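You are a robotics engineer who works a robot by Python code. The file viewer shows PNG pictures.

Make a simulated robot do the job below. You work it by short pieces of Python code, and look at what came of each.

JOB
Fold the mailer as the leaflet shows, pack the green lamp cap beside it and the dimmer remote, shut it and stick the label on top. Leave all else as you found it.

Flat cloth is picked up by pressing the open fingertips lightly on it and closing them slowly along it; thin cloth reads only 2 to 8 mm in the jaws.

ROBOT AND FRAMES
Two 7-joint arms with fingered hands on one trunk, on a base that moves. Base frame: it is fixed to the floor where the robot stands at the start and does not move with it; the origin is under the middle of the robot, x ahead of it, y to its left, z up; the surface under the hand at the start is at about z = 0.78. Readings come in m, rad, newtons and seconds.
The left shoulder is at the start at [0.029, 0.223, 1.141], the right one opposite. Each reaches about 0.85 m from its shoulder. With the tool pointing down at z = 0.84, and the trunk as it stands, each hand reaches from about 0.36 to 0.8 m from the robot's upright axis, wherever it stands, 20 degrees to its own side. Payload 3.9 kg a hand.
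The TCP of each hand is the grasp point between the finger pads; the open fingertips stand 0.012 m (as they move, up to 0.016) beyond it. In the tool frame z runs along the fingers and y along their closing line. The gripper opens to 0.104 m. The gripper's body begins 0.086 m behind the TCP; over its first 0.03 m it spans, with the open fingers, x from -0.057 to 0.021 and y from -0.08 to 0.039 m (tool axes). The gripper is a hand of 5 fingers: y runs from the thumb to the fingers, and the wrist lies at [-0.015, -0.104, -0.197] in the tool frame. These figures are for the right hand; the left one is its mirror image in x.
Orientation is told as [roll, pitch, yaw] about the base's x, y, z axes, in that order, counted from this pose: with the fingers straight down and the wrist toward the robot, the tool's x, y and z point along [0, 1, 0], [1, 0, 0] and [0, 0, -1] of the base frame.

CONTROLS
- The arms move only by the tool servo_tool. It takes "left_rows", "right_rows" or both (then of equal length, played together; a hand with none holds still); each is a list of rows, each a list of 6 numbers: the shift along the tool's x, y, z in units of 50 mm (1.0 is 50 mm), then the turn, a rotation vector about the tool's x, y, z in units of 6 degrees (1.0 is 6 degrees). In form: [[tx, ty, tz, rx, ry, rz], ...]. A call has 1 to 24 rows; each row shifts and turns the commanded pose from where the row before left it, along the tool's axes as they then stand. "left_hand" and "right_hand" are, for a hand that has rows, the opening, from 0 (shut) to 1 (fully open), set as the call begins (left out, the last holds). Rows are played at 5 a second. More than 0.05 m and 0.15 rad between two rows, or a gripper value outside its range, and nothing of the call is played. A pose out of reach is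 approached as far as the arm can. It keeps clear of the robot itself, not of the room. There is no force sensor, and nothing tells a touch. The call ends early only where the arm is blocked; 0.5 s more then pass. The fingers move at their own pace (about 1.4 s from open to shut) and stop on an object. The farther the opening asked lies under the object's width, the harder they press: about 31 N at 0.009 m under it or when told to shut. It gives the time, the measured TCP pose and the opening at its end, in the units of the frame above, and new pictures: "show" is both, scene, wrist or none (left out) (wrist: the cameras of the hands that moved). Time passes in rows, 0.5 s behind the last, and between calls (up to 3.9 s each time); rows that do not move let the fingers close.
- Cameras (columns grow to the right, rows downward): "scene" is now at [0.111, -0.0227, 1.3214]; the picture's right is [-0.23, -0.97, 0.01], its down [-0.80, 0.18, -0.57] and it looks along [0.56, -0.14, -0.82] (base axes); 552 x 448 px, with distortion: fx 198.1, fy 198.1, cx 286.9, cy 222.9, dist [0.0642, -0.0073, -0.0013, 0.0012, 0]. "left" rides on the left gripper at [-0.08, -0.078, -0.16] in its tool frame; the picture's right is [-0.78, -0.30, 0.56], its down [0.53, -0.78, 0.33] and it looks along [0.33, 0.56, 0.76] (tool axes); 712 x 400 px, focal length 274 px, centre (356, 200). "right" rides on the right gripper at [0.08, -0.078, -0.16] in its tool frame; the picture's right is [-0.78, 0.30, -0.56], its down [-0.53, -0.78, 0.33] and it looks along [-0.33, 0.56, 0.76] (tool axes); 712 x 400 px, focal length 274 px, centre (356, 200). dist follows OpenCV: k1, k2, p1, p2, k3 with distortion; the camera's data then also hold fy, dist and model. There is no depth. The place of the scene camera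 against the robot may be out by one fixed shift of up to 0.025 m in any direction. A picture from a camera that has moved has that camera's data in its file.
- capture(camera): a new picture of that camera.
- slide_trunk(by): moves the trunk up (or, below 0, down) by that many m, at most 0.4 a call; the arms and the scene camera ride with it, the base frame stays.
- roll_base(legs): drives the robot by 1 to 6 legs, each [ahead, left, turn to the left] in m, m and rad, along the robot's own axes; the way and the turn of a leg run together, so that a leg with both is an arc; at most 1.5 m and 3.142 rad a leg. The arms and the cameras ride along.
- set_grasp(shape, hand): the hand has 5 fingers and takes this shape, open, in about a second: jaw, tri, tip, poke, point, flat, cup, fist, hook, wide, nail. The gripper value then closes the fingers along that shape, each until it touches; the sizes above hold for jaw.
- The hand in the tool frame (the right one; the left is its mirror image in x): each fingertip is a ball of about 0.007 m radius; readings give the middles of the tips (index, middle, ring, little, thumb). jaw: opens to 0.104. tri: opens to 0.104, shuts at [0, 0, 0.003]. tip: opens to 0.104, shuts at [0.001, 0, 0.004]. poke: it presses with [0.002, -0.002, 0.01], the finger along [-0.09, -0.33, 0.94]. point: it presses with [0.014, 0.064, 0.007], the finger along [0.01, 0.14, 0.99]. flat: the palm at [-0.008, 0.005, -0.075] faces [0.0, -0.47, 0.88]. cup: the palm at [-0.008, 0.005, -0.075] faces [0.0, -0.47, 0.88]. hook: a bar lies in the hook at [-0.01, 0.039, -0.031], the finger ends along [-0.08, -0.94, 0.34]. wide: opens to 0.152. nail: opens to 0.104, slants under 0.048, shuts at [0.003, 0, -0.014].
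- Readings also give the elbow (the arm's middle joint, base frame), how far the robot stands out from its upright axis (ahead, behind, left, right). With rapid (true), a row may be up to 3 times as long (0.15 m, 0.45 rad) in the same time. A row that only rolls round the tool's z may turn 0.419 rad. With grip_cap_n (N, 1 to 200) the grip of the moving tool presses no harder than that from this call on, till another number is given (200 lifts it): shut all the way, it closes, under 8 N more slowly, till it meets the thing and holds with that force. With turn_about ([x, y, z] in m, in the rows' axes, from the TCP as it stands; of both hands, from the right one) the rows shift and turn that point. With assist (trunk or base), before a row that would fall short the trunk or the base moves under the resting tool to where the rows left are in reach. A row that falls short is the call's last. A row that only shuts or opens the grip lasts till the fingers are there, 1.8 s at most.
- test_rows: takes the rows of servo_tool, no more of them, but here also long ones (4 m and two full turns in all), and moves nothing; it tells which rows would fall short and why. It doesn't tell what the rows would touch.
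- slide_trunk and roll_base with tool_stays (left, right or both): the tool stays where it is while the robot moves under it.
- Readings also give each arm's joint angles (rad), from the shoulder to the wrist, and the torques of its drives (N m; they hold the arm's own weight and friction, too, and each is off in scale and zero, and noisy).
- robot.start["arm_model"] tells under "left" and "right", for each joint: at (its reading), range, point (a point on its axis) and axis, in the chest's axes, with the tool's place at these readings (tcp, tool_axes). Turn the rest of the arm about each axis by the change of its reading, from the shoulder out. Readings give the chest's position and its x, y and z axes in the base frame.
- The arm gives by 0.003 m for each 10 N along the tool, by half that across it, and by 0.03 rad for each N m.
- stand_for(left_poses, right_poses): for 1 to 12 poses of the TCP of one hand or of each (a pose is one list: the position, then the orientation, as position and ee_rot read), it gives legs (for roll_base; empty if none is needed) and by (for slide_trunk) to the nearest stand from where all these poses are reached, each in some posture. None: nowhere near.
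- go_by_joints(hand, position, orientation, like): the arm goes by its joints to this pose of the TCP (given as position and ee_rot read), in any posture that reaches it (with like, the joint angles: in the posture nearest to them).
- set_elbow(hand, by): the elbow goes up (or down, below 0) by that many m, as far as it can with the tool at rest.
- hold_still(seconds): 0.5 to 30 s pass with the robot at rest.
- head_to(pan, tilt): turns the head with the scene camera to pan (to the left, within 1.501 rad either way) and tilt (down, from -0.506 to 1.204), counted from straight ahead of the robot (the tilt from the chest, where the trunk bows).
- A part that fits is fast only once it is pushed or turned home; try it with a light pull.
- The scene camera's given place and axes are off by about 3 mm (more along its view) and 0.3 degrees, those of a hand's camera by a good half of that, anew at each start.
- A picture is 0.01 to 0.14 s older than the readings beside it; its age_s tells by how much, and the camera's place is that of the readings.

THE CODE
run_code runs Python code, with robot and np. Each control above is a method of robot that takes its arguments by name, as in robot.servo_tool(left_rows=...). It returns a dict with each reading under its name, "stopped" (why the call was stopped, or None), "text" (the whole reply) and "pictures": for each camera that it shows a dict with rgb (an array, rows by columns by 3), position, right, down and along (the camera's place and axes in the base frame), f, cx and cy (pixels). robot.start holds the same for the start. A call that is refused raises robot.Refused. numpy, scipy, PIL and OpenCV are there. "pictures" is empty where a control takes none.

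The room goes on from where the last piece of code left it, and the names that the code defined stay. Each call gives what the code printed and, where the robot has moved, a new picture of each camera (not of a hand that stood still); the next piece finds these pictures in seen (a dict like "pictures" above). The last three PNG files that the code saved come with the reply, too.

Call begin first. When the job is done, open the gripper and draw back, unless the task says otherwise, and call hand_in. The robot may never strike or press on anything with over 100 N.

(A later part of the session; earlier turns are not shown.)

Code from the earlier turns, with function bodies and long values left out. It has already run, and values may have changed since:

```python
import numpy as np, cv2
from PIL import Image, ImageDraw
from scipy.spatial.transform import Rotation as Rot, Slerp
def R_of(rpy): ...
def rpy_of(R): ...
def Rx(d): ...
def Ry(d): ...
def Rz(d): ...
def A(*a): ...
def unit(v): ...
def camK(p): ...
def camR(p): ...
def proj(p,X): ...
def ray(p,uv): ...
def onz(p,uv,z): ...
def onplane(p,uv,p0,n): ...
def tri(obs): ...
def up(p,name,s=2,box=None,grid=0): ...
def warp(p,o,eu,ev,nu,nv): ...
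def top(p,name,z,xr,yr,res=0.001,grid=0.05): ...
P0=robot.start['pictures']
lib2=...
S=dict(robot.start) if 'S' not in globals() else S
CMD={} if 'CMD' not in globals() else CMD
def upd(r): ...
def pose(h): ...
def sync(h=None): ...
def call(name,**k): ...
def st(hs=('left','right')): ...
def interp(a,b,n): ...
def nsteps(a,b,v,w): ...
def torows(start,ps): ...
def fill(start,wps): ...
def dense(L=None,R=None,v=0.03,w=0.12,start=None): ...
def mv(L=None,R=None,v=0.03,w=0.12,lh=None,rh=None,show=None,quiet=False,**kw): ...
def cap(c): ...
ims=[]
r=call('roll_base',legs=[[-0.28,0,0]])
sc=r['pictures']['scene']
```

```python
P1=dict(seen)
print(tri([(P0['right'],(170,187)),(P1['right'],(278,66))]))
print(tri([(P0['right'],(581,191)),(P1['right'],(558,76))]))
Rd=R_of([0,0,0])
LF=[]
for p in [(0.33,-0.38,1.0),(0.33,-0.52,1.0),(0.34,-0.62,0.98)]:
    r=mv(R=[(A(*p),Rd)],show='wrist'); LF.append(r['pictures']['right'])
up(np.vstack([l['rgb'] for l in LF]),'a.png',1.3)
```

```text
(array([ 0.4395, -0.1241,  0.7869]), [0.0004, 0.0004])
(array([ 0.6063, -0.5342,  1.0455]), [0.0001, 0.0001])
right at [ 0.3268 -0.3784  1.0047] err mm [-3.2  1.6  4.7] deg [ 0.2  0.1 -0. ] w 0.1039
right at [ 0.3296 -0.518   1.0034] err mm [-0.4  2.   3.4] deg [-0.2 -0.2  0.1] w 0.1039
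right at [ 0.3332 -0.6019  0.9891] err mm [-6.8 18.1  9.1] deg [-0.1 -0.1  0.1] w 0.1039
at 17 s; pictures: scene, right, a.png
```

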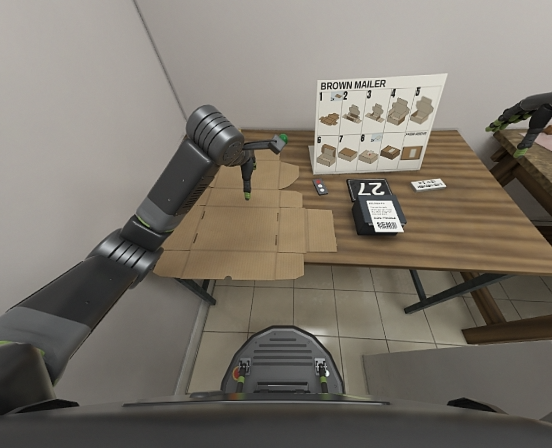

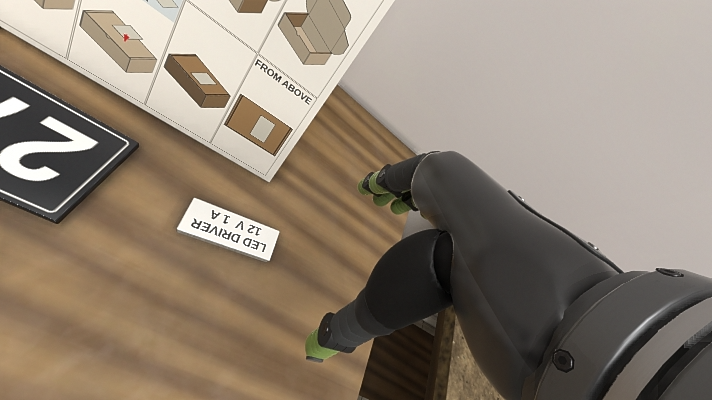

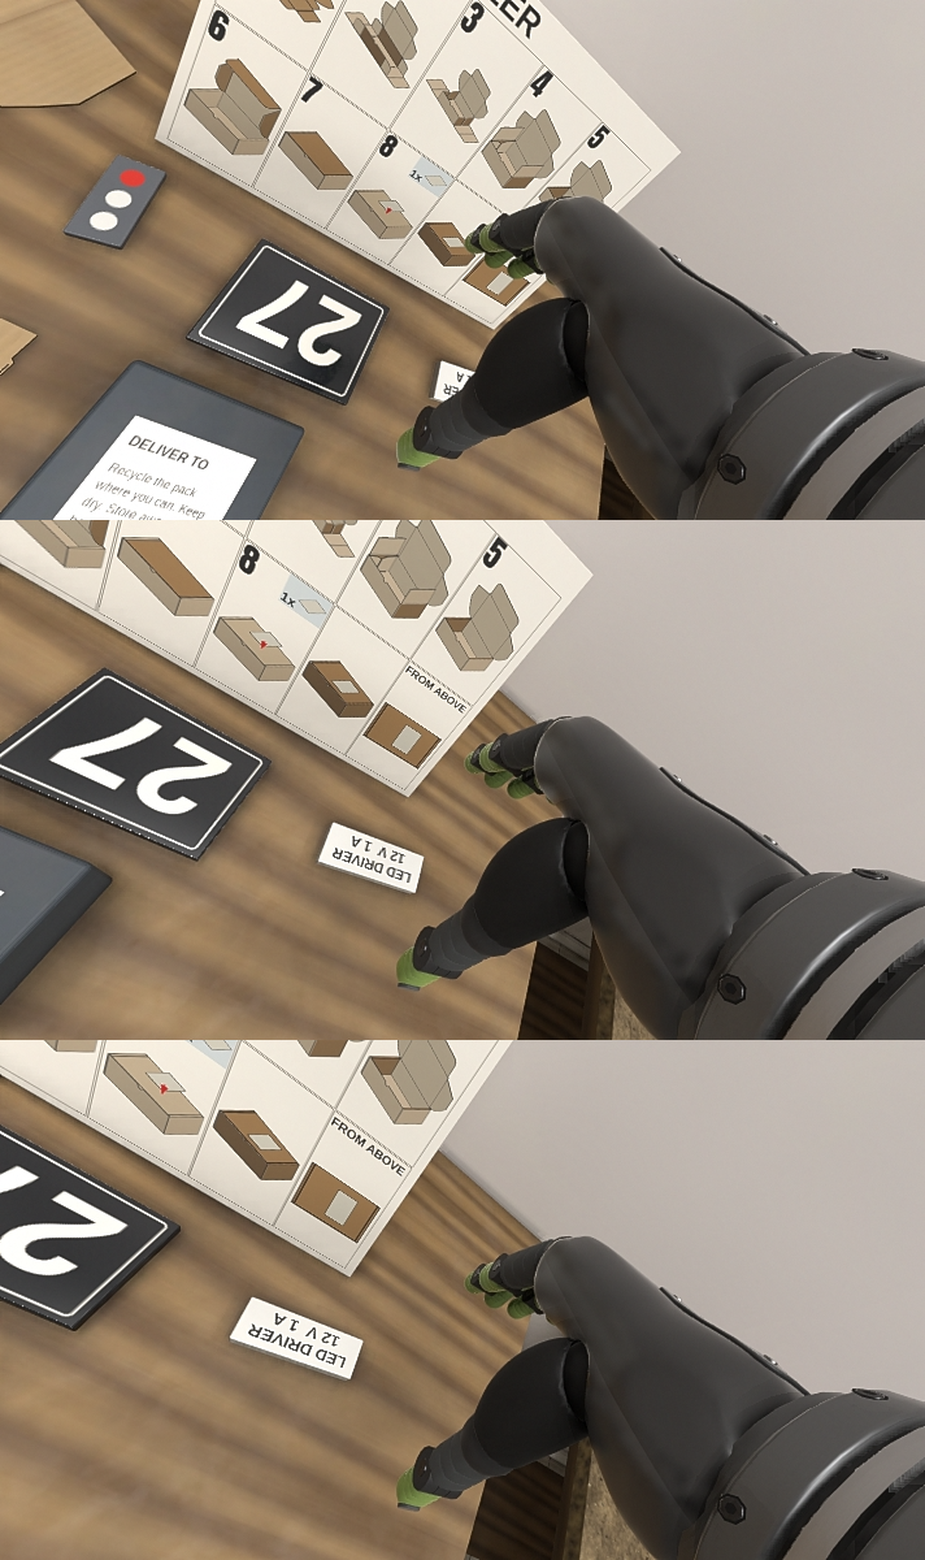

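```python
print(r['text'])
c_bl=tri([(P0['right'],(170,187)),(P1['right'],(278,66)),(LF[0],(119,106))]); 
c_tr=tri([(P0['right'],(581,191)),(P1['right'],(558,76)),(LF[0],(524,116)),(LF[1],(456,42))])
c_br=tri([(LF[0],(379,253)),(LF[1],(314,213)),(LF[2],(269,182))])
print(c_bl,c_tr,c_br)
bl,tr,br=c_bl[0],c_tr[0],c_br[0]
eu=unit(br-bl); ev=unit(br-tr); W=np.linalg.norm(br-bl); H=np.linalg.norm(br-tr); print(W,H,eu@ev)
res=0.0003
o=bl-ev*H
ims_=[warp(p,o,eu*res,ev*res,int(W/res),int(H/res)) for p in (P0['right'],LF[0],LF[1])]
for i,n in zip(ims_,'abc'): Image.fromarray(i).save(n+'.png')
```

```text
time_s: 17.2
left_position: [0.2461, 0.0862, 0.9327]
left_ee_rot: [0.002, 0.001, 0.0]
left_width: 0.1035
left_shape: jaw
left_fingertips: [[-0.0056, 0.0578, 0.003], [0.0109, 0.0593, 0.0041], [0.0283, 0.0603, 0.0], [0.044, 0.0572, -0.019], [-0.0009, -0.0586, 0.0022]]
left_joint angles: [0.935, 0.283, -0.693, 1.845, 0.374, -1.827, 0.759]
left_joint torques: [14.53, -0.1, 4.84, 4.03, -0.56, 0.71, -0.13]
left_elbow: [-0.0002, 0.3023, 0.9512]
right_position: [0.3332, -0.6019, 0.9891]
right_ee_rot: [-0.001, -0.002, 0.002]
right_width: 0.1039
right_shape: jaw
right_fingertips: [[0.0059, 0.0579, 0.0034], [-0.0107, 0.0586, 0.0037], [-0.0276, 0.0593, -0.0001], [-0.0428, 0.0573, -0.0186], [-0.0005, -0.0587, 0.002]]
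right_joint angles: [-1.168, 2.342, 0.476, 0.457, 2.827, -0.918, -0.686]
right_joint torques: [16.88, 4.2, 2.43, -5.02, 0.42, 0.55, -0.03]
right_elbow: [-0.029, -0.4484, 1.2082]
right hand out of reach, approached as far as the arm can: row 4 (row 4: joint 1, 5 at its end (1 is at the shoulder); short by 0.015 m and 0.0 rad)
right joints allow a turn about the tool's z of: [1.396, 0.0]
trunk travel left (down, up): [-0.258, 0.133]
robot x, y, heading: [-0.2788, 0.0036, 0.001]
stands out: [0.692, 0.388, 0.372, 0.672]
chest position: [-0.2928, -0.0019, 1.1459]
chest axes: [[0.998, 0.0002, -0.064], [-0.0001, 1.0, 0.0018], [0.064, -0.0018, 0.998]]
head pan, tilt: [0.0, 0.902]
(array([ 0.4395, -0.1241,  0.787 ]), [0.0003, 0.0004, 0.0001]) (array([ 0.6083, -0.5358,  1.0456]), [0.0007, 0.0007, 0.0005, 0.0007]) (array([ 0.46  , -0.5431,  0.7839]), [0.0005, 0.0008, 0.0004])
0.4194970438561193 0.3008899061643527 0.006540744669978912
at 17 s; pictures: a.png, b.png, c.png
```

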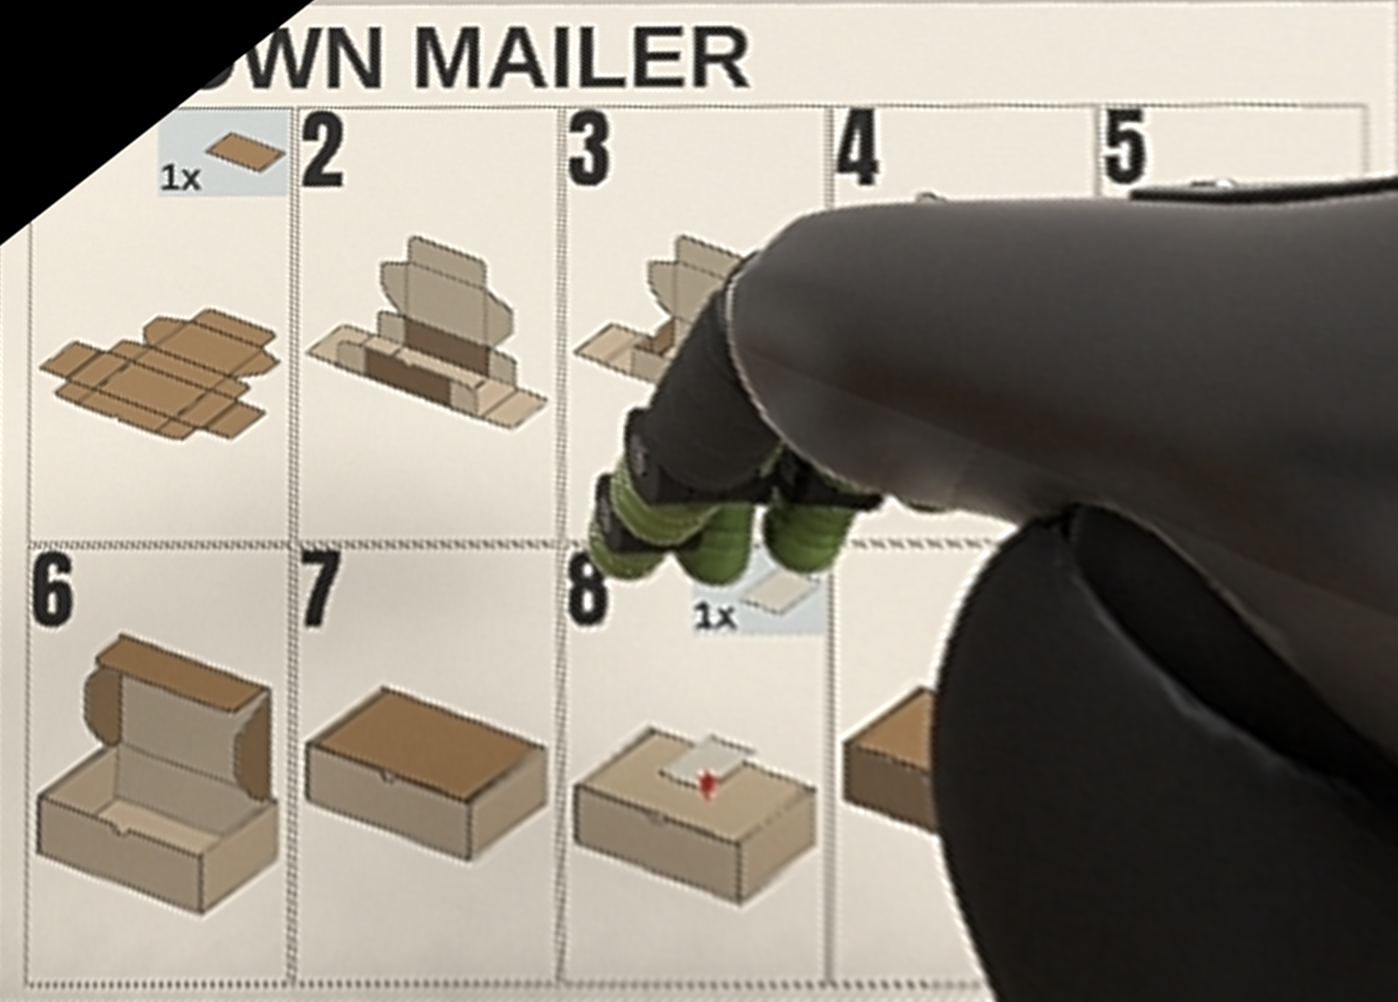

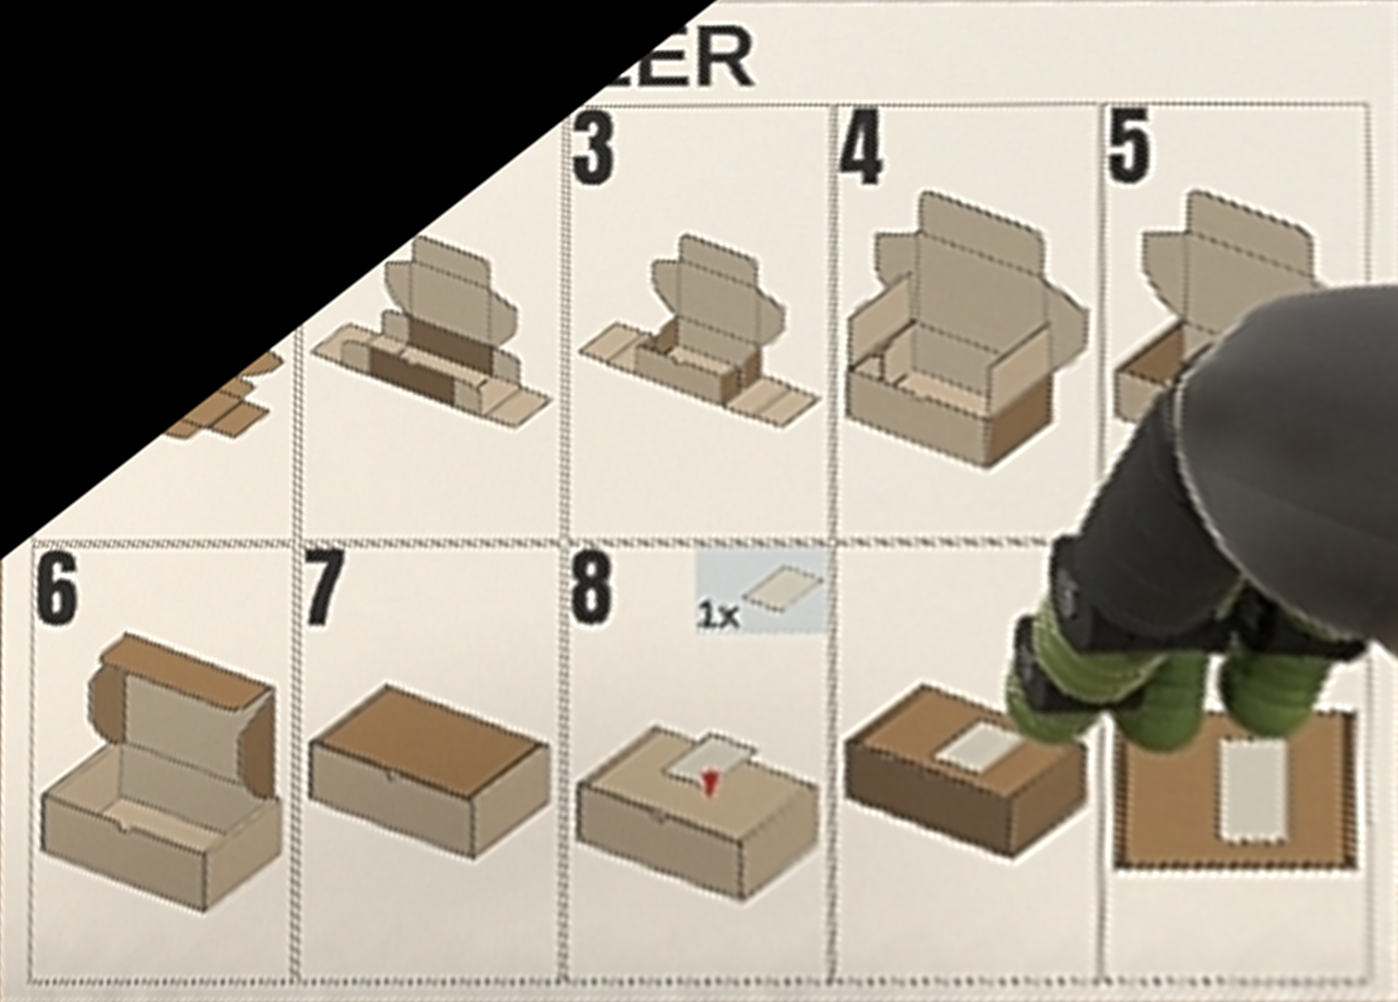

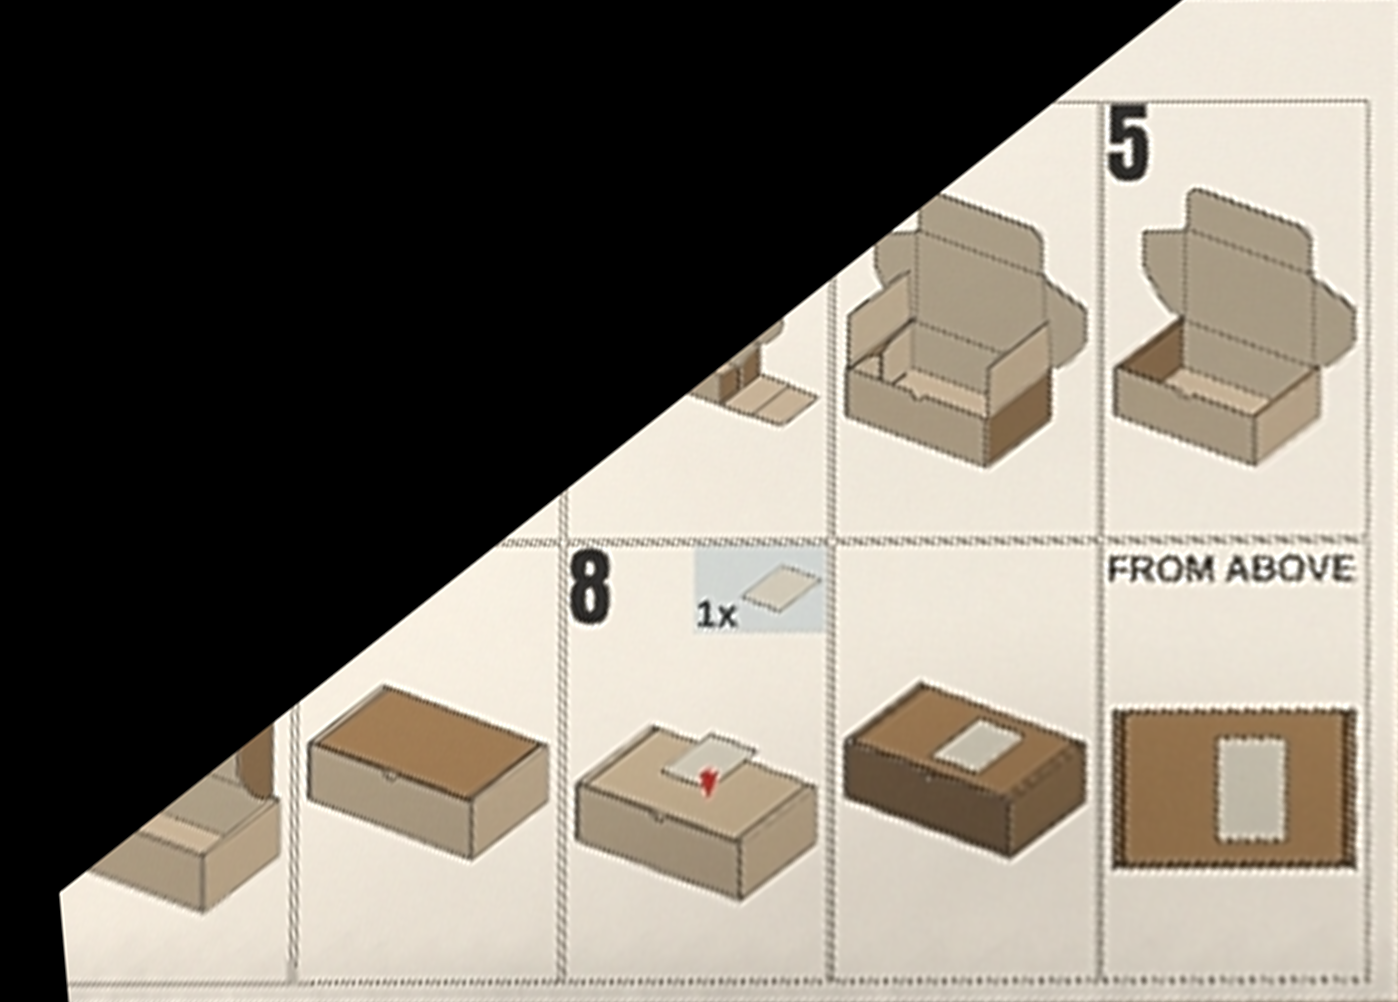

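```python
lib3 = r'''
AM=robot.start['arm_model']
from scipy.optimize import least_squares
def _rot(a,t):
    K=np.array([[0,-a[2],a[1]],[a[2],0,-a[0]],[-a[1],a[0],0]]); return np.eye(3)+np.sin(t)*K+(1-np.cos(t))*K@K
_M={h:dict(at=np.array(AM[h]['at']),pt=np.array(AM[h]['point']),ax=np.array([unit(a) for a in AM[h]['axis']]),tcp=np.array(AM[h]['tcp']),Rt=Rot.from_matrix(np.array(AM[h]['tool_axes']).T).as_matrix(),rg=np.array(AM[h]['range'])) for h in ('left','right')}
def chest(): return np.array(S['chest position'],float),Rot.from_matrix(np.array(S['chest axes'],float).T).as_matrix()
def fk(h,q,ch=None,jac=False):
    m=_M[h]; c,C=ch if ch is not None else chest()
    R=C.copy(); t=c.copy(); pts=[]; axs=[]
    for i in range(7):
        pts.append(R@m['pt'][i]+t); axs.append(R@m['ax'][i])
        Q=_rot(m['ax'][i],q[i]-m['at'][i]); t=t+R@(m['pt'][i]-Q@m['pt'][i]); R=R@Q
    p=R@m['tcp']+t; Rt=R@m['Rt']; pts=np.array(pts); axs=np.array(axs)
    if jac: return p,Rt,pts,np.vstack([np.cross(axs,p-pts).T,axs.T])
    return p,Rt,pts
def ik(h,p,R,q0,ch=None,it=60,mar=0.03):
    ch=ch if ch is not None else chest()
    q=np.array(q0,float); rg=_M[h]['rg']; lo=rg[:,0]+mar; hi=rg[:,1]-mar; q=np.clip(q,lo,hi)
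    for k in range(it):
        pp,RR,pts,J=fk(h,q,ch,True)
        e=np.r_[p-pp,0.3*Rot.from_matrix(R@RR.T).as_rotvec()]; J=J.copy(); J[3:]*=0.3
        if np.linalg.norm(e)<2e-4: break
        for _ in range(3):
            dq=J.T@np.linalg.solve(J@J.T+1e-4*np.eye(6),e)
            bad=((q<=lo+1e-6)&(dq<0))|((q>=hi-1e-6)&(dq>0))
            if not bad.any(): break
            J[:,bad]=0
        m=np.abs(dq).max()
        if m>0.3: dq*=0.3/m
        q=np.clip(q+dq,lo,hi)
    return q,np.linalg.norm(e)
def margin(h,q):
    rg=_M[h]['rg']; return float(np.min(np.minimum(q-rg[:,0],rg[:,1]-q)))
def iks(h,p,R,n=30,ch=None,seed=0):
    rng=np.random.default_rng(seed); rg=_M[h]['rg']; out=[]
    for k in range(n):
        q,e=ik(h,np.array(p,float),R,rng.uniform(rg[:,0],rg[:,1])*0.8,ch)
        if e<1e-3: out.append((margin(h,q),q,fk(h,q,ch)[2]))
    out.sort(key=lambda x:-x[0]); return out
def Q(h): return np.array(S[h+'_joint angles'],float)
'''
open('lib3.py','w').write(lib3); exec(lib3)
for h in ('left','right'):
    p,R,pts=fk(h,Q(h)); print(h,p,pose(h)[0]); print(pts); print((pts-p)@R)
for m,q,pts in iks('right',A(0.2,-0.15,0.98),Rd): print(round(m,2),q.round(2),pts[3].round(2))
```

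```text
left [0.2449 0.0875 0.9329] [0.2461 0.0862 0.9327]
[[-0.2539  0.1529  1.1441]
 [-0.2539  0.2224  1.1441]
 [-0.1816  0.2499  1.0834]
 [-0.0005  0.3018  0.9512]
 [ 0.0567  0.2394  1.0023]
 [ 0.1409  0.1023  1.1304]
 [ 0.1739  0.1024  1.0864]]
[[ 0.0656 -0.4992 -0.2102]
 [ 0.1351 -0.4992 -0.2101]
 [ 0.1626 -0.4268 -0.1495]
 [ 0.2143 -0.2454 -0.0176]
 [ 0.1519 -0.1884 -0.0689]
 [ 0.015  -0.1044 -0.1973]
 [ 0.015  -0.0713 -0.1534]]
right [ 0.3322 -0.6019  0.9887] [ 0.3332 -0.6019  0.9891]
[[-0.2538 -0.1542  1.1438]
 [-0.2538 -0.2237  1.1438]
 [-0.1892 -0.2942  1.1666]
 [-0.0264 -0.4522  1.2052]
 [ 0.0515 -0.513   1.2093]
 [ 0.2278 -0.6164  1.1861]
 [ 0.2609 -0.6165  1.1421]]
[[ 0.4479 -0.5854 -0.1565]
 [ 0.3784 -0.5855 -0.1563]
 [ 0.3078 -0.521  -0.1789]
 [ 0.1494 -0.3583 -0.217 ]
 [ 0.0885 -0.2805 -0.2209]
 [-0.0149 -0.1044 -0.1973]
 [-0.015  -0.0713 -0.1533]]
0.42 [ 1.46  0.78 -1.24  2.07  0.94 -1.59  1.19] [-0.01 -0.44  1.11]
0.38 [ 1.4   0.76 -1.17  2.07 -2.22  1.63 -1.98] [-0.01 -0.44  1.09]
0.32 [ 2.28  0.66 -2.25  2.07  1.21 -0.99  1.52] [-0.03 -0.41  1.3 ]
0.14 [ 2.41  0.56 -2.42  2.07 -1.9   0.84 -1.55] [-0.04 -0.39  1.33]
0.1 [ 1.03  0.54 -0.7   2.07  0.66 -1.9   0.88] [-0.01 -0.38  0.99]
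0.04 [ 0.96  0.46 -0.6   2.07  0.57 -1.97  0.79] [-0.01 -0.36  0.97]
0.03 [-1.12  2.37  1.22  2.07  1.13 -1.22  1.41] [-0.02 -0.44  1.23]
0.03 [-0.78  2.54  0.79  2.07 -1.91  0.91 -1.58] [-0.04 -0.4   1.32]
0.03 [-0.78  2.54  0.79  2.07  1.23 -0.91  1.56] [-0.04 -0.4   1.32]
at 17 s; pictures: none, as the robot has not moved
```

```python
sync()
r=mv(R=[(A(0.2,-0.45,1.05),Rd),(A(0.15,-0.3,1.08),Rd)])
sol=iks('right',A(0.15,-0.3,1.08),Rd)
for m,q,pts in sol: print(round(m,2),q.round(2),pts[3].round(2))
q,e=ik('right',A(0.15,-0.3,1.08),Rd,[1.46,0.78,-1.24,2.07,0.94,-1.59,1.19]); print(q,e)
r=call('go_by_joints',hand='right',position=[0.15,-0.3,1.08],orientation=[0,0,0],like=[float(x) for x in q]); sync(); st()
print(r['text'][-700:])
```

```text
right at [ 0.1519 -0.3029  1.0766] err mm [ 1.9 -2.9 -3.4] deg [ 0.  -0.1  0.1] w 0.1039
0.38 [-0.22  2.07  0.52  2.13  1.59 -1.03  0.9 ] [-0.19 -0.51  1.3 ]
0.38 [ 1.5   1.21 -0.91  2.13  1.31 -1.63  0.83] [-0.12 -0.52  1.13]
0.32 [ 1.4   1.17 -0.78  2.13 -1.86  1.68 -2.33] [-0.11 -0.52  1.12]
0.18 [-0.03  2.39  0.17  2.13  1.8  -0.67  0.84] [-0.21 -0.45  1.38]
0.04 [ 2.85 -0.36  2.52  2.13  1.38  0.72  1.73] [-0.13 -0.12  1.43]
0.03 [ 1.09  0.92 -0.32  2.13  1.1  -1.98  0.69] [-0.07 -0.48  1.05]
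0.03 [-1.12  1.87  1.62  2.13  1.4  -1.44  0.87] [-0.15 -0.53  1.18]
0.03 [-1.12  1.87  1.62  2.13  1.4  -1.44  0.87] [-0.15 -0.53  1.18]
0.03 [ 2.87 -0.34  2.54  2.13 -1.78 -0.7  -1.41] [-0.13 -0.12  1.43]
0.03 [-0.01  2.54  0.06  2.13 -1.2   0.52 -2.38] [-0.21 -0.41  1.41]
0.03 [ 2.87  1.11 -2.54  2.13  1.56 -1.08  0.9 ] [-0.19 -0.51  1.28]
[ 1.5925  1.2308 -1.021   2.1312  1.331  -1.5917  0.8364] 4.2042802948360415e-07
left p [0.2461 0.0861 0.9324] rpy [0.1 0.1 0. ] w 0.1035 jaw q [ 0.94  0.28 -0.69  1.84  0.37 -1.83  0.76] elb [-0.001  0.301  0.951]
right p [ 0.15   -0.3003  1.0793] rpy [0.2 0.2 0.1] w 0.1039 jaw q [ 1.54  1.22 -0.96  2.13  1.32 -1.61  0.83] elb [-0.126 -0.524  1.142]
t 24.9 base [-0.2788, 0.0036, 0.001] chest [-0.2932, -0.0022, 1.1444]
right_ee_rot: [0.003, 0.004, 0.001]
right_width: 0.1039
right_shape: jaw
right_fingertips: [[0.0059, 0.0579, 0.0034], [-0.0107, 0.0586, 0.0037], [-0.0276, 0.0593, -0.0001], [-0.0428, 0.0573, -0.0186], [-0.0005, -0.0587, 0.002]]
right_joint angles: [1.541, 1.215, -0.965, 2.129, 1.319, -1.613, 0.831]
right_joint torques: [10.3, 0.84, 6.55, -0.99, -0.54, 0.46, 0.06]
right_elbow: [-0.1264, -0.524, 1.1419]
trunk travel left (down, up): [-0.258, 0.133]
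robot x, y, heading: [-0.2788, 0.0036, 0.001]
stands out: [0.605, 0.389, 0.371, 0.601]
chest position: [-0.2932, -0.0022, 1.1444]
chest axes: [[0.9979, 0.0002, -0.0652], [-0.0001, 1.0, 0.0013], [0.0652, -0.0013, 0.9979]]
head pan, tilt: [0.0, 0.902]
at 25 s; pictures: scene, right
```

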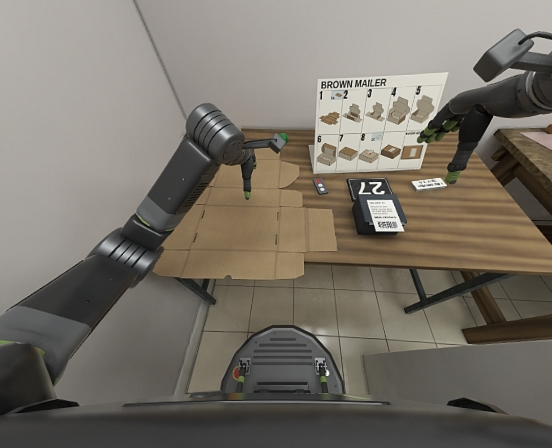

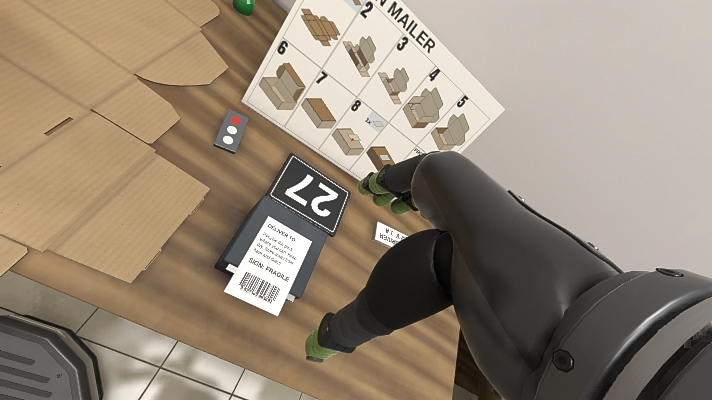

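```python
lib2b = r'''
import re
def notes(r):
    out=[l for l in r['text'].split('\n') if not re.match(r'^(time_s|left_|right_|trunk travel|robot x|stands out|chest |head pan)',l)]
    return out
def mv(L=None,R=None,v=0.03,w=0.12,lh=None,rh=None,show=None,quiet=False,**kw):
    D=dense(L,R,v,w); n=len(list(D.values())[0]); r=None
    for i in range(0,n,24):
        a=dict(kw)
        for h in D: a[h+'_rows']=torows(CMD[h],D[h][i:i+24])
        if i==0:
            if lh is not None: a['left_hand']=float(lh)
            if rh is not None: a['right_hand']=float(rh)
        if show and i+24>=n: a['show']=show
        r=call('servo_tool',**a)
        for h in D: CMD[h]=D[h][i:i+24][-1]
        nn=[l for l in notes(r) if 'allow a turn' not in l]
        if nn: print('NOTE',nn)
        r['bad']=bool(r.get('stopped')) or any(('out of reach' in l or 'short' in l or 'blocked' in l) for l in nn)
        if r['bad']:
            for h in D: sync(h)
            break
    for h in D:
        p,Q_=pose(h); e=p-D[h][-1][0]; ea=np.degrees(Rot.from_matrix(Q_@D[h][-1][1].T).as_rotvec())
        if not quiet or np.linalg.norm(e)>0.004: print(h,'at',p,'err mm',(e*1000).round(1),'deg',ea.round(1),'w',S[h+'_width'],'elb',np.round(S[h+'_elbow'],2))
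    return r
'''
open('lib2b.py','w').write(lib2b); exec(lib2b)
r=mv(R=[(A(0.15,-0.16,0.96),Rd)],show='wrist'); SV=[r['pictures']['right']]
r=call('hold_still',seconds=1.0); st('right')
SV=[cap('right')]
r=mv(R=[(A(0.15,-0.16,0.96),Rd)]); st('right')
r=mv(R=[(A(0.12,-0.08,0.92),Rd)]); r=call('hold_still',seconds=0.5); st('right'); SV.append(cap('right'))
up(SV[0],'a.png',2);up(SV[1],'b.png',2)
top(SV[0],'t.png',0.783,(0.0,0.55),(-0.3,0.35),0.0005)
```

```text
right at [ 0.1493 -0.1618  0.96  ] err mm [-0.7 -1.8  0. ] deg [-0.  -0.2 -0. ] w 0.1039 elb [-0.03 -0.46  1.09]
right p [ 0.1494 -0.1619  0.9598] rpy [ 0.1 -0.2  0.1] w 0.1039 jaw q [ 1.38  0.87 -1.21  2.28  0.91 -1.64  1.28] elb [-0.031 -0.458  1.089]
t 27.8 base [-0.2788, 0.0036, 0.001] chest [-0.2915, -0.0017, 1.1416]
right at [ 0.1494 -0.1619  0.9598] err mm [-0.6 -1.9 -0.2] deg [ 0.1 -0.2  0.1] w 0.1039 elb [-0.03 -0.46  1.09]
right p [ 0.1494 -0.1619  0.9598] rpy [ 0.1 -0.2  0.1] w 0.1039 jaw q [ 1.38  0.87 -1.21  2.28  0.91 -1.64  1.28] elb [-0.031 -0.458  1.089]
t 28.1 base [-0.2788, 0.0036, 0.001] chest [-0.2915, -0.0017, 1.1416]
right at [ 0.1223 -0.0804  0.92  ] err mm [ 2.3 -0.4  0. ] deg [-0.  -0.2  0. ] w 0.1039 elb [ 0.02 -0.39  1.06]
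right p [ 0.1222 -0.0804  0.92  ] rpy [ 0.1 -0.2  0.1] w 0.1039 jaw q [ 1.33  0.6  -1.34  2.29  0.75 -1.78  1.5 ] elb [ 0.016 -0.391  1.058]
t 30.4 base [-0.2788, 0.0036, 0.001] chest [-0.2915, -0.0012, 1.1421]
at 30 s; pictures: scene, right, a.png, b.png, t.png
```

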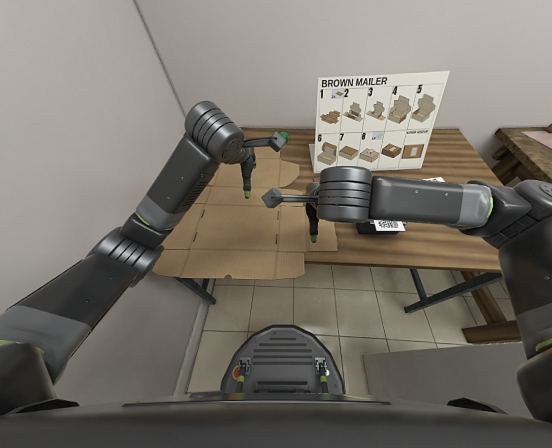

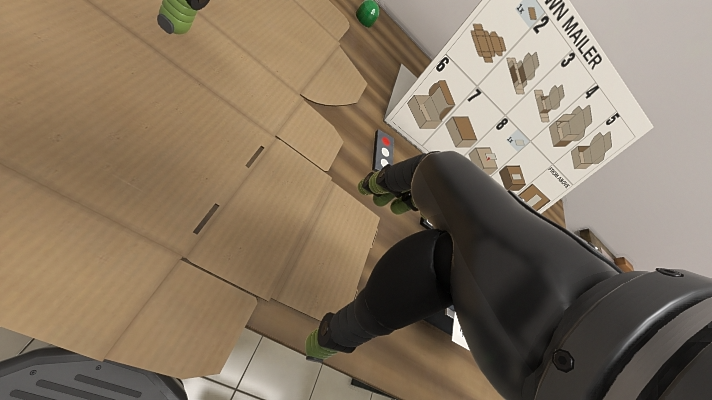

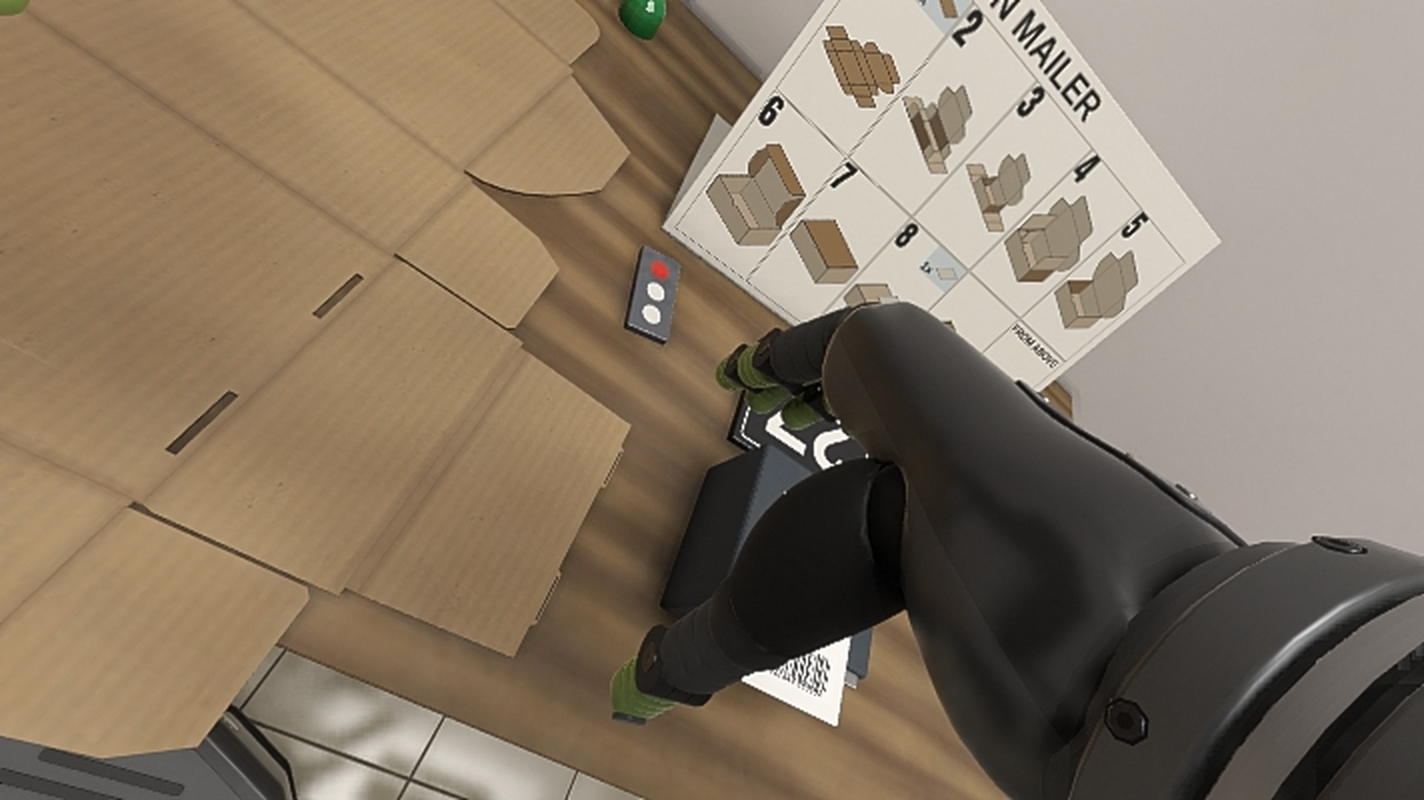

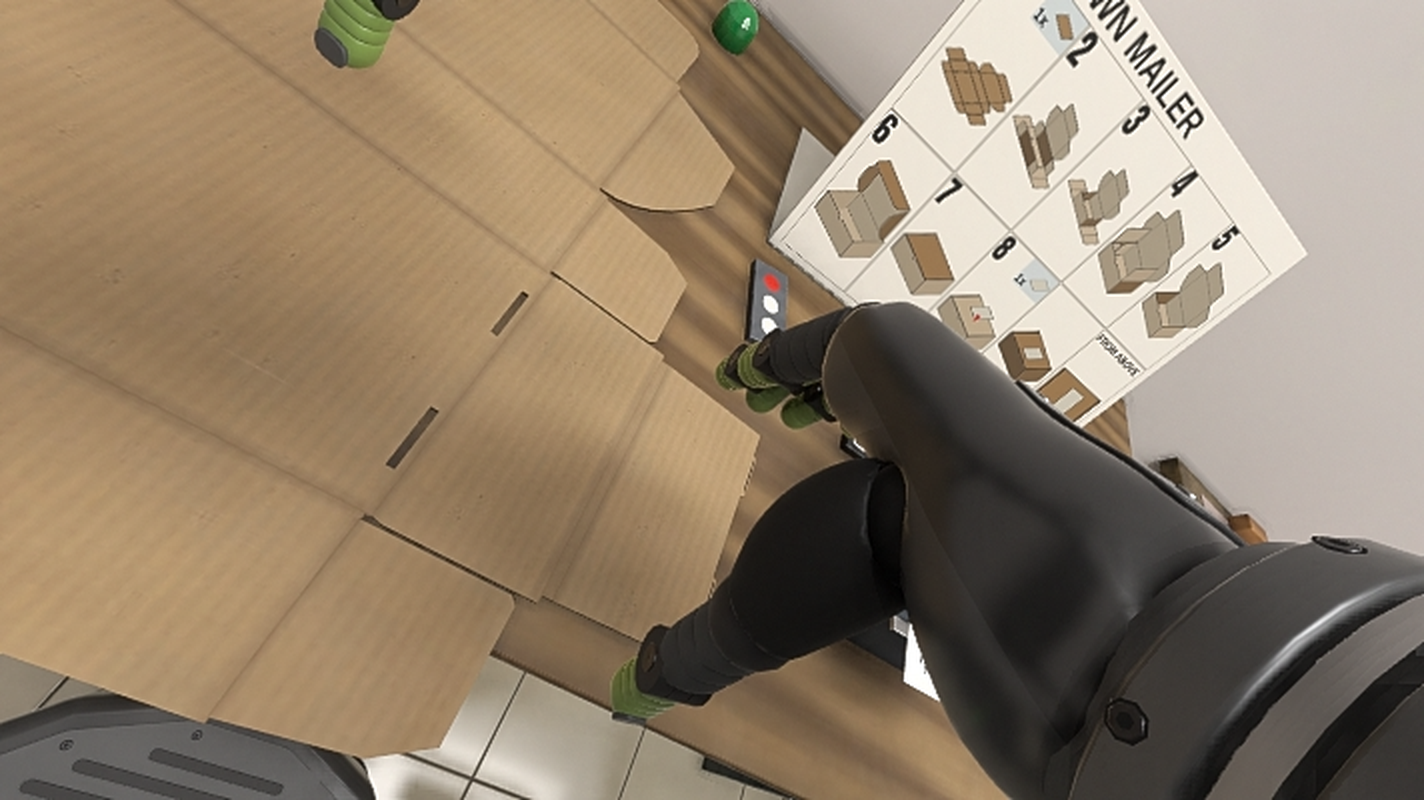

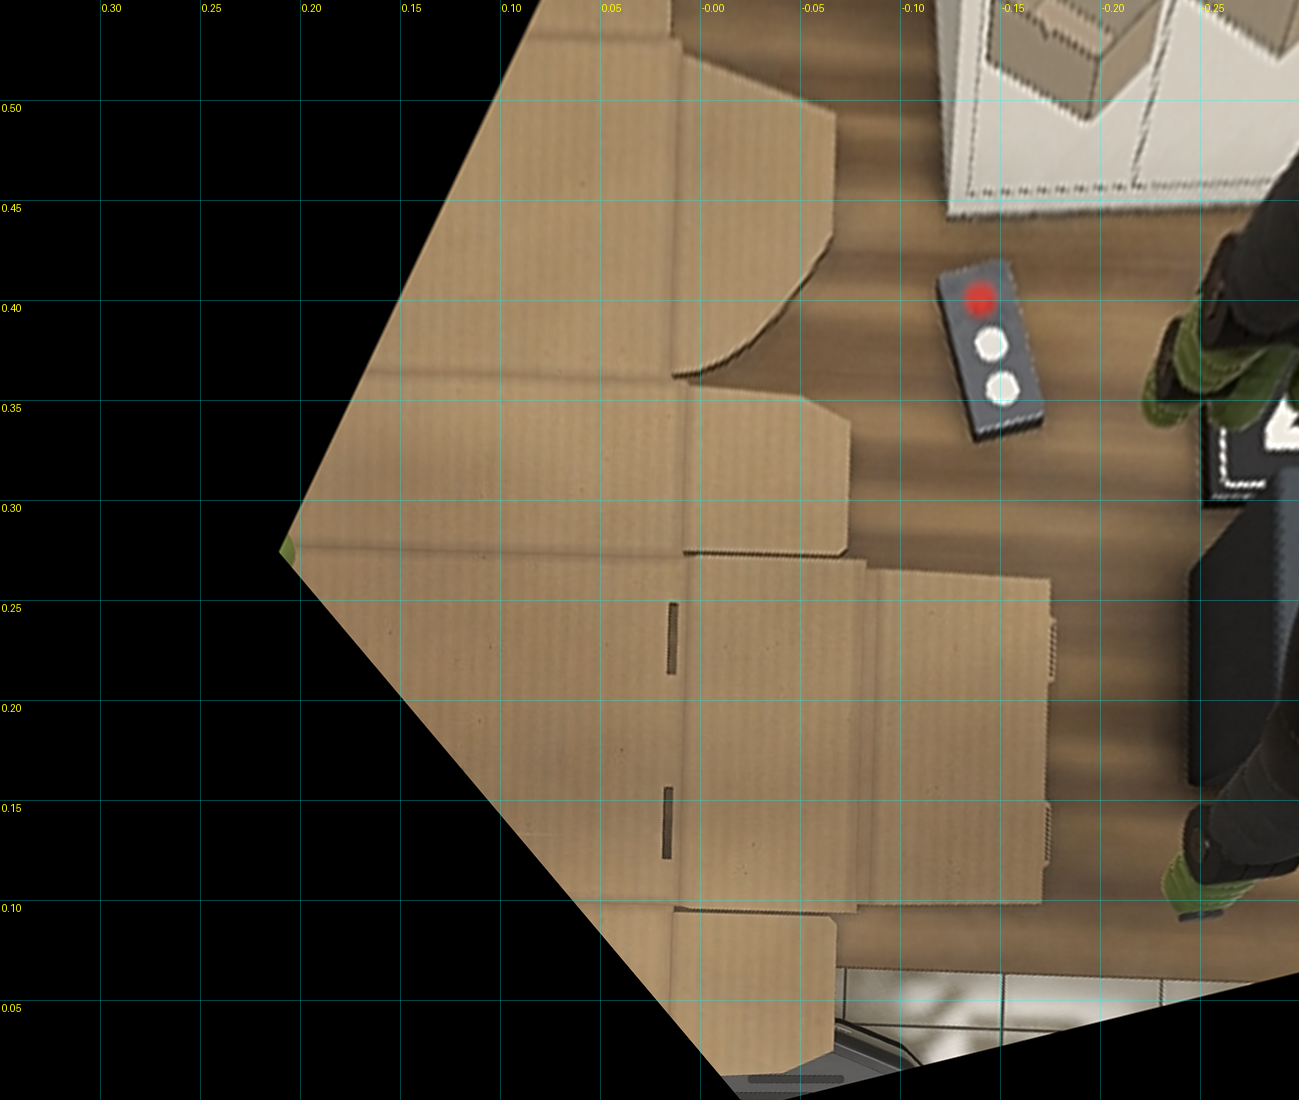

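```python
h2=lambda u,v,s=2:((u+.5)/s-.5,(v+.5)/s-.5)
for n,a,b in [('inner far',(630,426),(759,436)),('back ear',(558,267),(687,282)),('dust',(629,156),(734,170)),('slot',(237,394),(439,410)),('slot2',(167,449),(387,464)),('front ear',(195,747),(440,747)),('outer near',(343,596),(538,603)),('outer far',(523,343),(663,356)),('lid corner',(572,68),(679,86))]:
    print(n,tri([(SV[0],h2(*a)),(SV[1],h2(*b))]))
r=mv(R=[(A(0.15,-0.25,1.0),Rd)],L=[(A(0.16,0.26,0.96),Rd)]); r=call('hold_still',seconds=0.5); SV.append(cap('left'))
top(SV[2],'t.png',0.783,(0.0,0.7),(-0.1,0.55),0.0006)
st()
```

```text
inner far (array([ 0.2607, -0.1759,  0.7795]), [0.0006, 0.0006])
back ear (array([ 0.3383, -0.0741,  0.7841]), [0.0008, 0.0008])
dust (array([ 0.4917, -0.0687,  0.7802]), [0.0002, 0.0002])
slot (array([0.1558, 0.0136, 0.7846]), [0.0007, 0.0007])
slot2 (array([0.1206, 0.0182, 0.7828]), [0.0008, 0.0008])
front ear (array([ 0.0248, -0.0662,  0.7862]), [0.0002, 0.0002])
outer near (array([ 0.0943, -0.0803,  0.7755]), [0.0005, 0.0005])
outer far (array([ 0.2719, -0.0835,  0.7781]), [0.0006, 0.0006])
lid corner (array([0.5337, 0.0116, 0.7805]), [0.0009, 0.0009])
STOPPED servo_tool stopped in row 7 (left hand): the arm was blocked; the commanded pose is now the measured one
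NOTE ['stopped in row 7 (left hand): the arm was blocked; the commanded pose is now the measured one']
left at [0.1805 0.2135 0.9539] err mm [ 20.5 -46.5  -6.1] deg [-0.1 -0.1 -0.2] w 0.1038 elb [-0.06  0.43  0.97]
right at [ 0.1409 -0.2073  0.9802] err mm [ -9.1  42.7 -19.8] deg [ 0.1 -0.3  0.1] w 0.1039 elb [-0.07 -0.49  1.1 ]
left p [0.1805 0.2135 0.9539] rpy [-0.1 -0.1 -0.2] w 0.1038 jaw q [ 0.82  0.7  -0.5   2.17  0.69 -1.83  0.77] elb [-0.062  0.427  0.968]
right p [ 0.1408 -0.2071  0.9801] rpy [ 0.1 -0.2  0. ] w 0.1039 jaw q [ 1.39  1.03 -1.14  2.31  1.   -1.58  1.18] elb [-0.074 -0.494  1.104]
t 32.7 base [-0.2788, 0.0036, 0.001] chest [-0.2929, -0.0003, 1.1427]
at 33 s; pictures: scene, right, left, t.png
```

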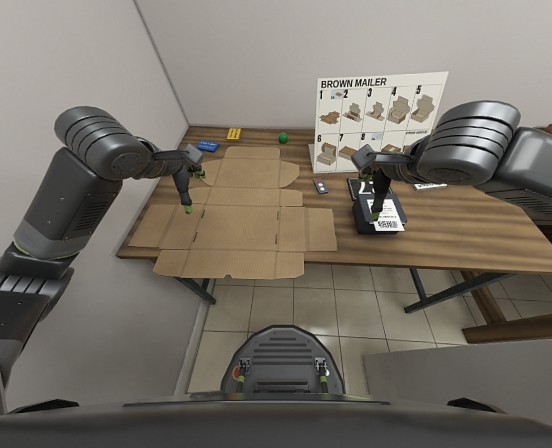

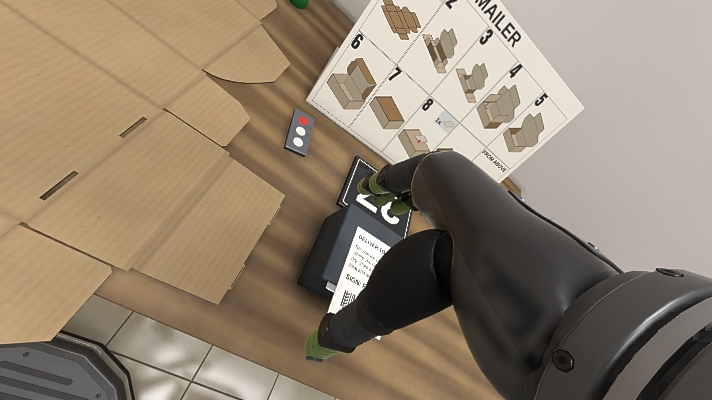

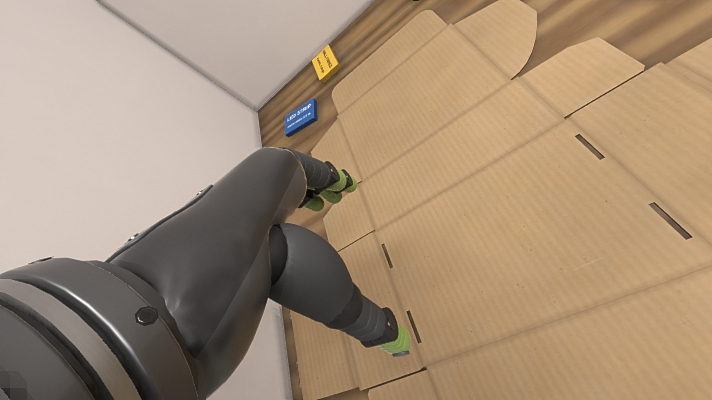

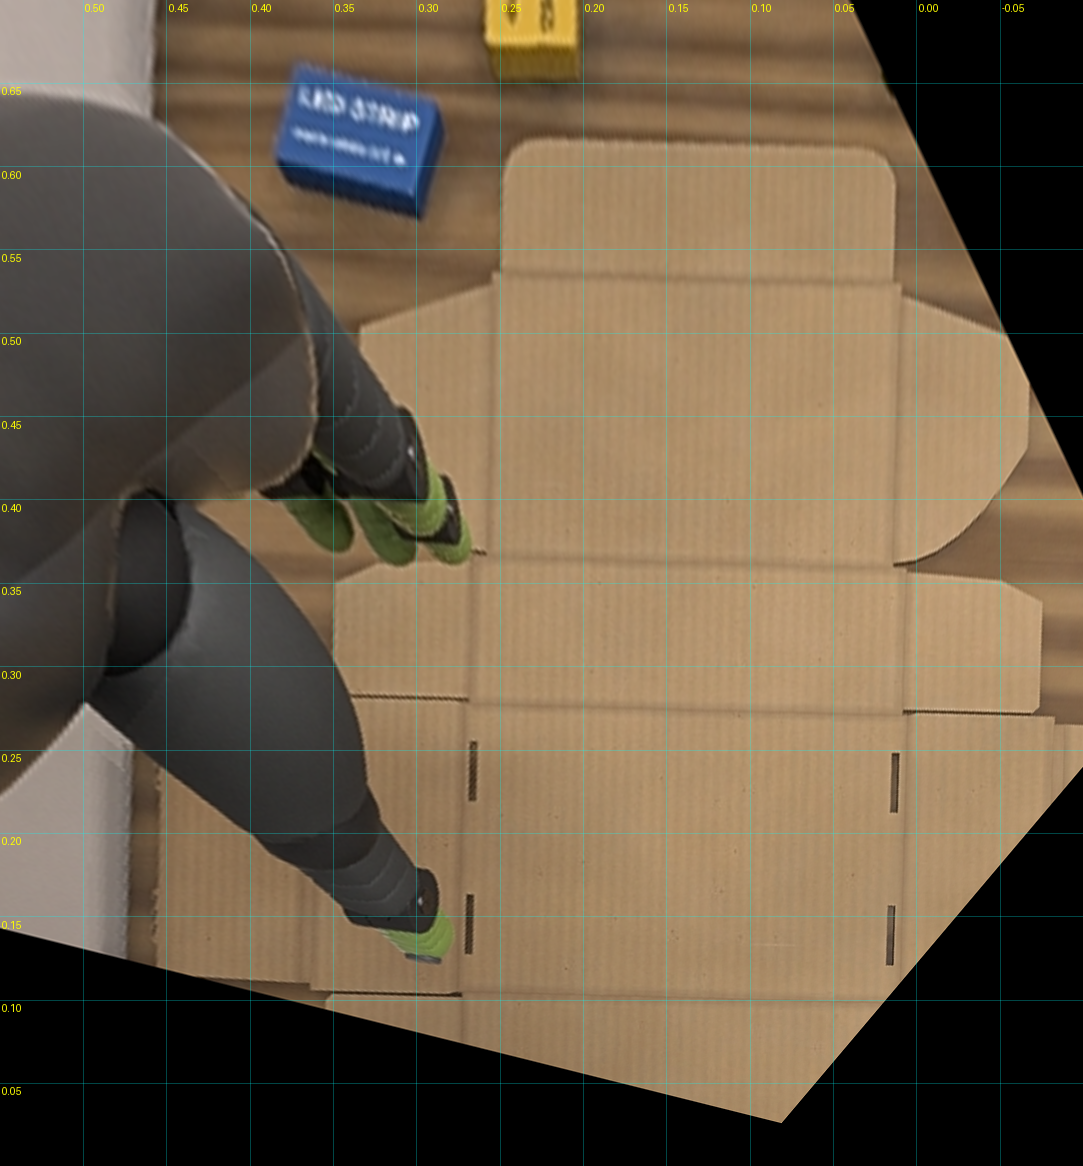

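```python
print(S['left_joint torques'],S['stands out'])
sync()
r=mv(L=[(A(0.2,0.15,0.955),Rd)],v=0.015); print(S['left_joint torques'],S['stands out'])
sc=cap('scene')
print('base',onz(sc,[(221,392),(344,392),(283,325)],0.25))
print('cabinet foot',onz(sc,[(363,354),(370,395)],0.0))
print('wall foot',onz(sc,[(188,393),(205,318)],0.0))
print('table/wall L',onz(SV[2],[(259,110),(291,395)],0.78))
t=robot.test_rows(left_rows=torows(CMD['left'],[(A(0.2,0.25,0.9),Rd)]))
print(t.keys()); print(t['text'])
```

```text
[12.11, 4.26, 5.42, 2.71, -0.55, 0.74, -0.18] [0.538, 0.39, 0.503, 0.566]
left at [0.2023 0.1504 0.9556] err mm [2.3 0.4 0.6] deg [-0.1 -0.1 -0.2] w 0.1038 elb [-0.02  0.38  0.97]
[13.68, 2.4, 5.6, 2.71, -0.53, 0.63, -0.05] [0.562, 0.39, 0.459, 0.565]
base [[-0.2601  0.2657  0.25  ]
 [-0.2596 -0.2291  0.25  ]
 [-0.0271  0.019   0.25  ]]
cabinet foot [[-0.127  -0.4129  0.    ]
 [-0.2887 -0.4073  0.    ]]
wall foot [[-0.2815  0.489   0.    ]
 [ 0.047   0.4909  0.    ]]
table/wall L [[0.7731 0.4513 0.78  ]
 [0.1305 0.4795 0.78  ]]
dict_keys(['stopped', 'text', 'every row is in reach', 'left fingertips at the last pose, as now bent (base frame)', 'pictures'])
every row is in reach
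left fingertips at the last pose, as now bent (base frame): [[0.258, 0.245, 0.897], [0.258, 0.262, 0.896], [0.259, 0.279, 0.9], [0.256, 0.294, 0.919], [0.141, 0.251, 0.897]]
at 35 s; pictures: scene, left
```

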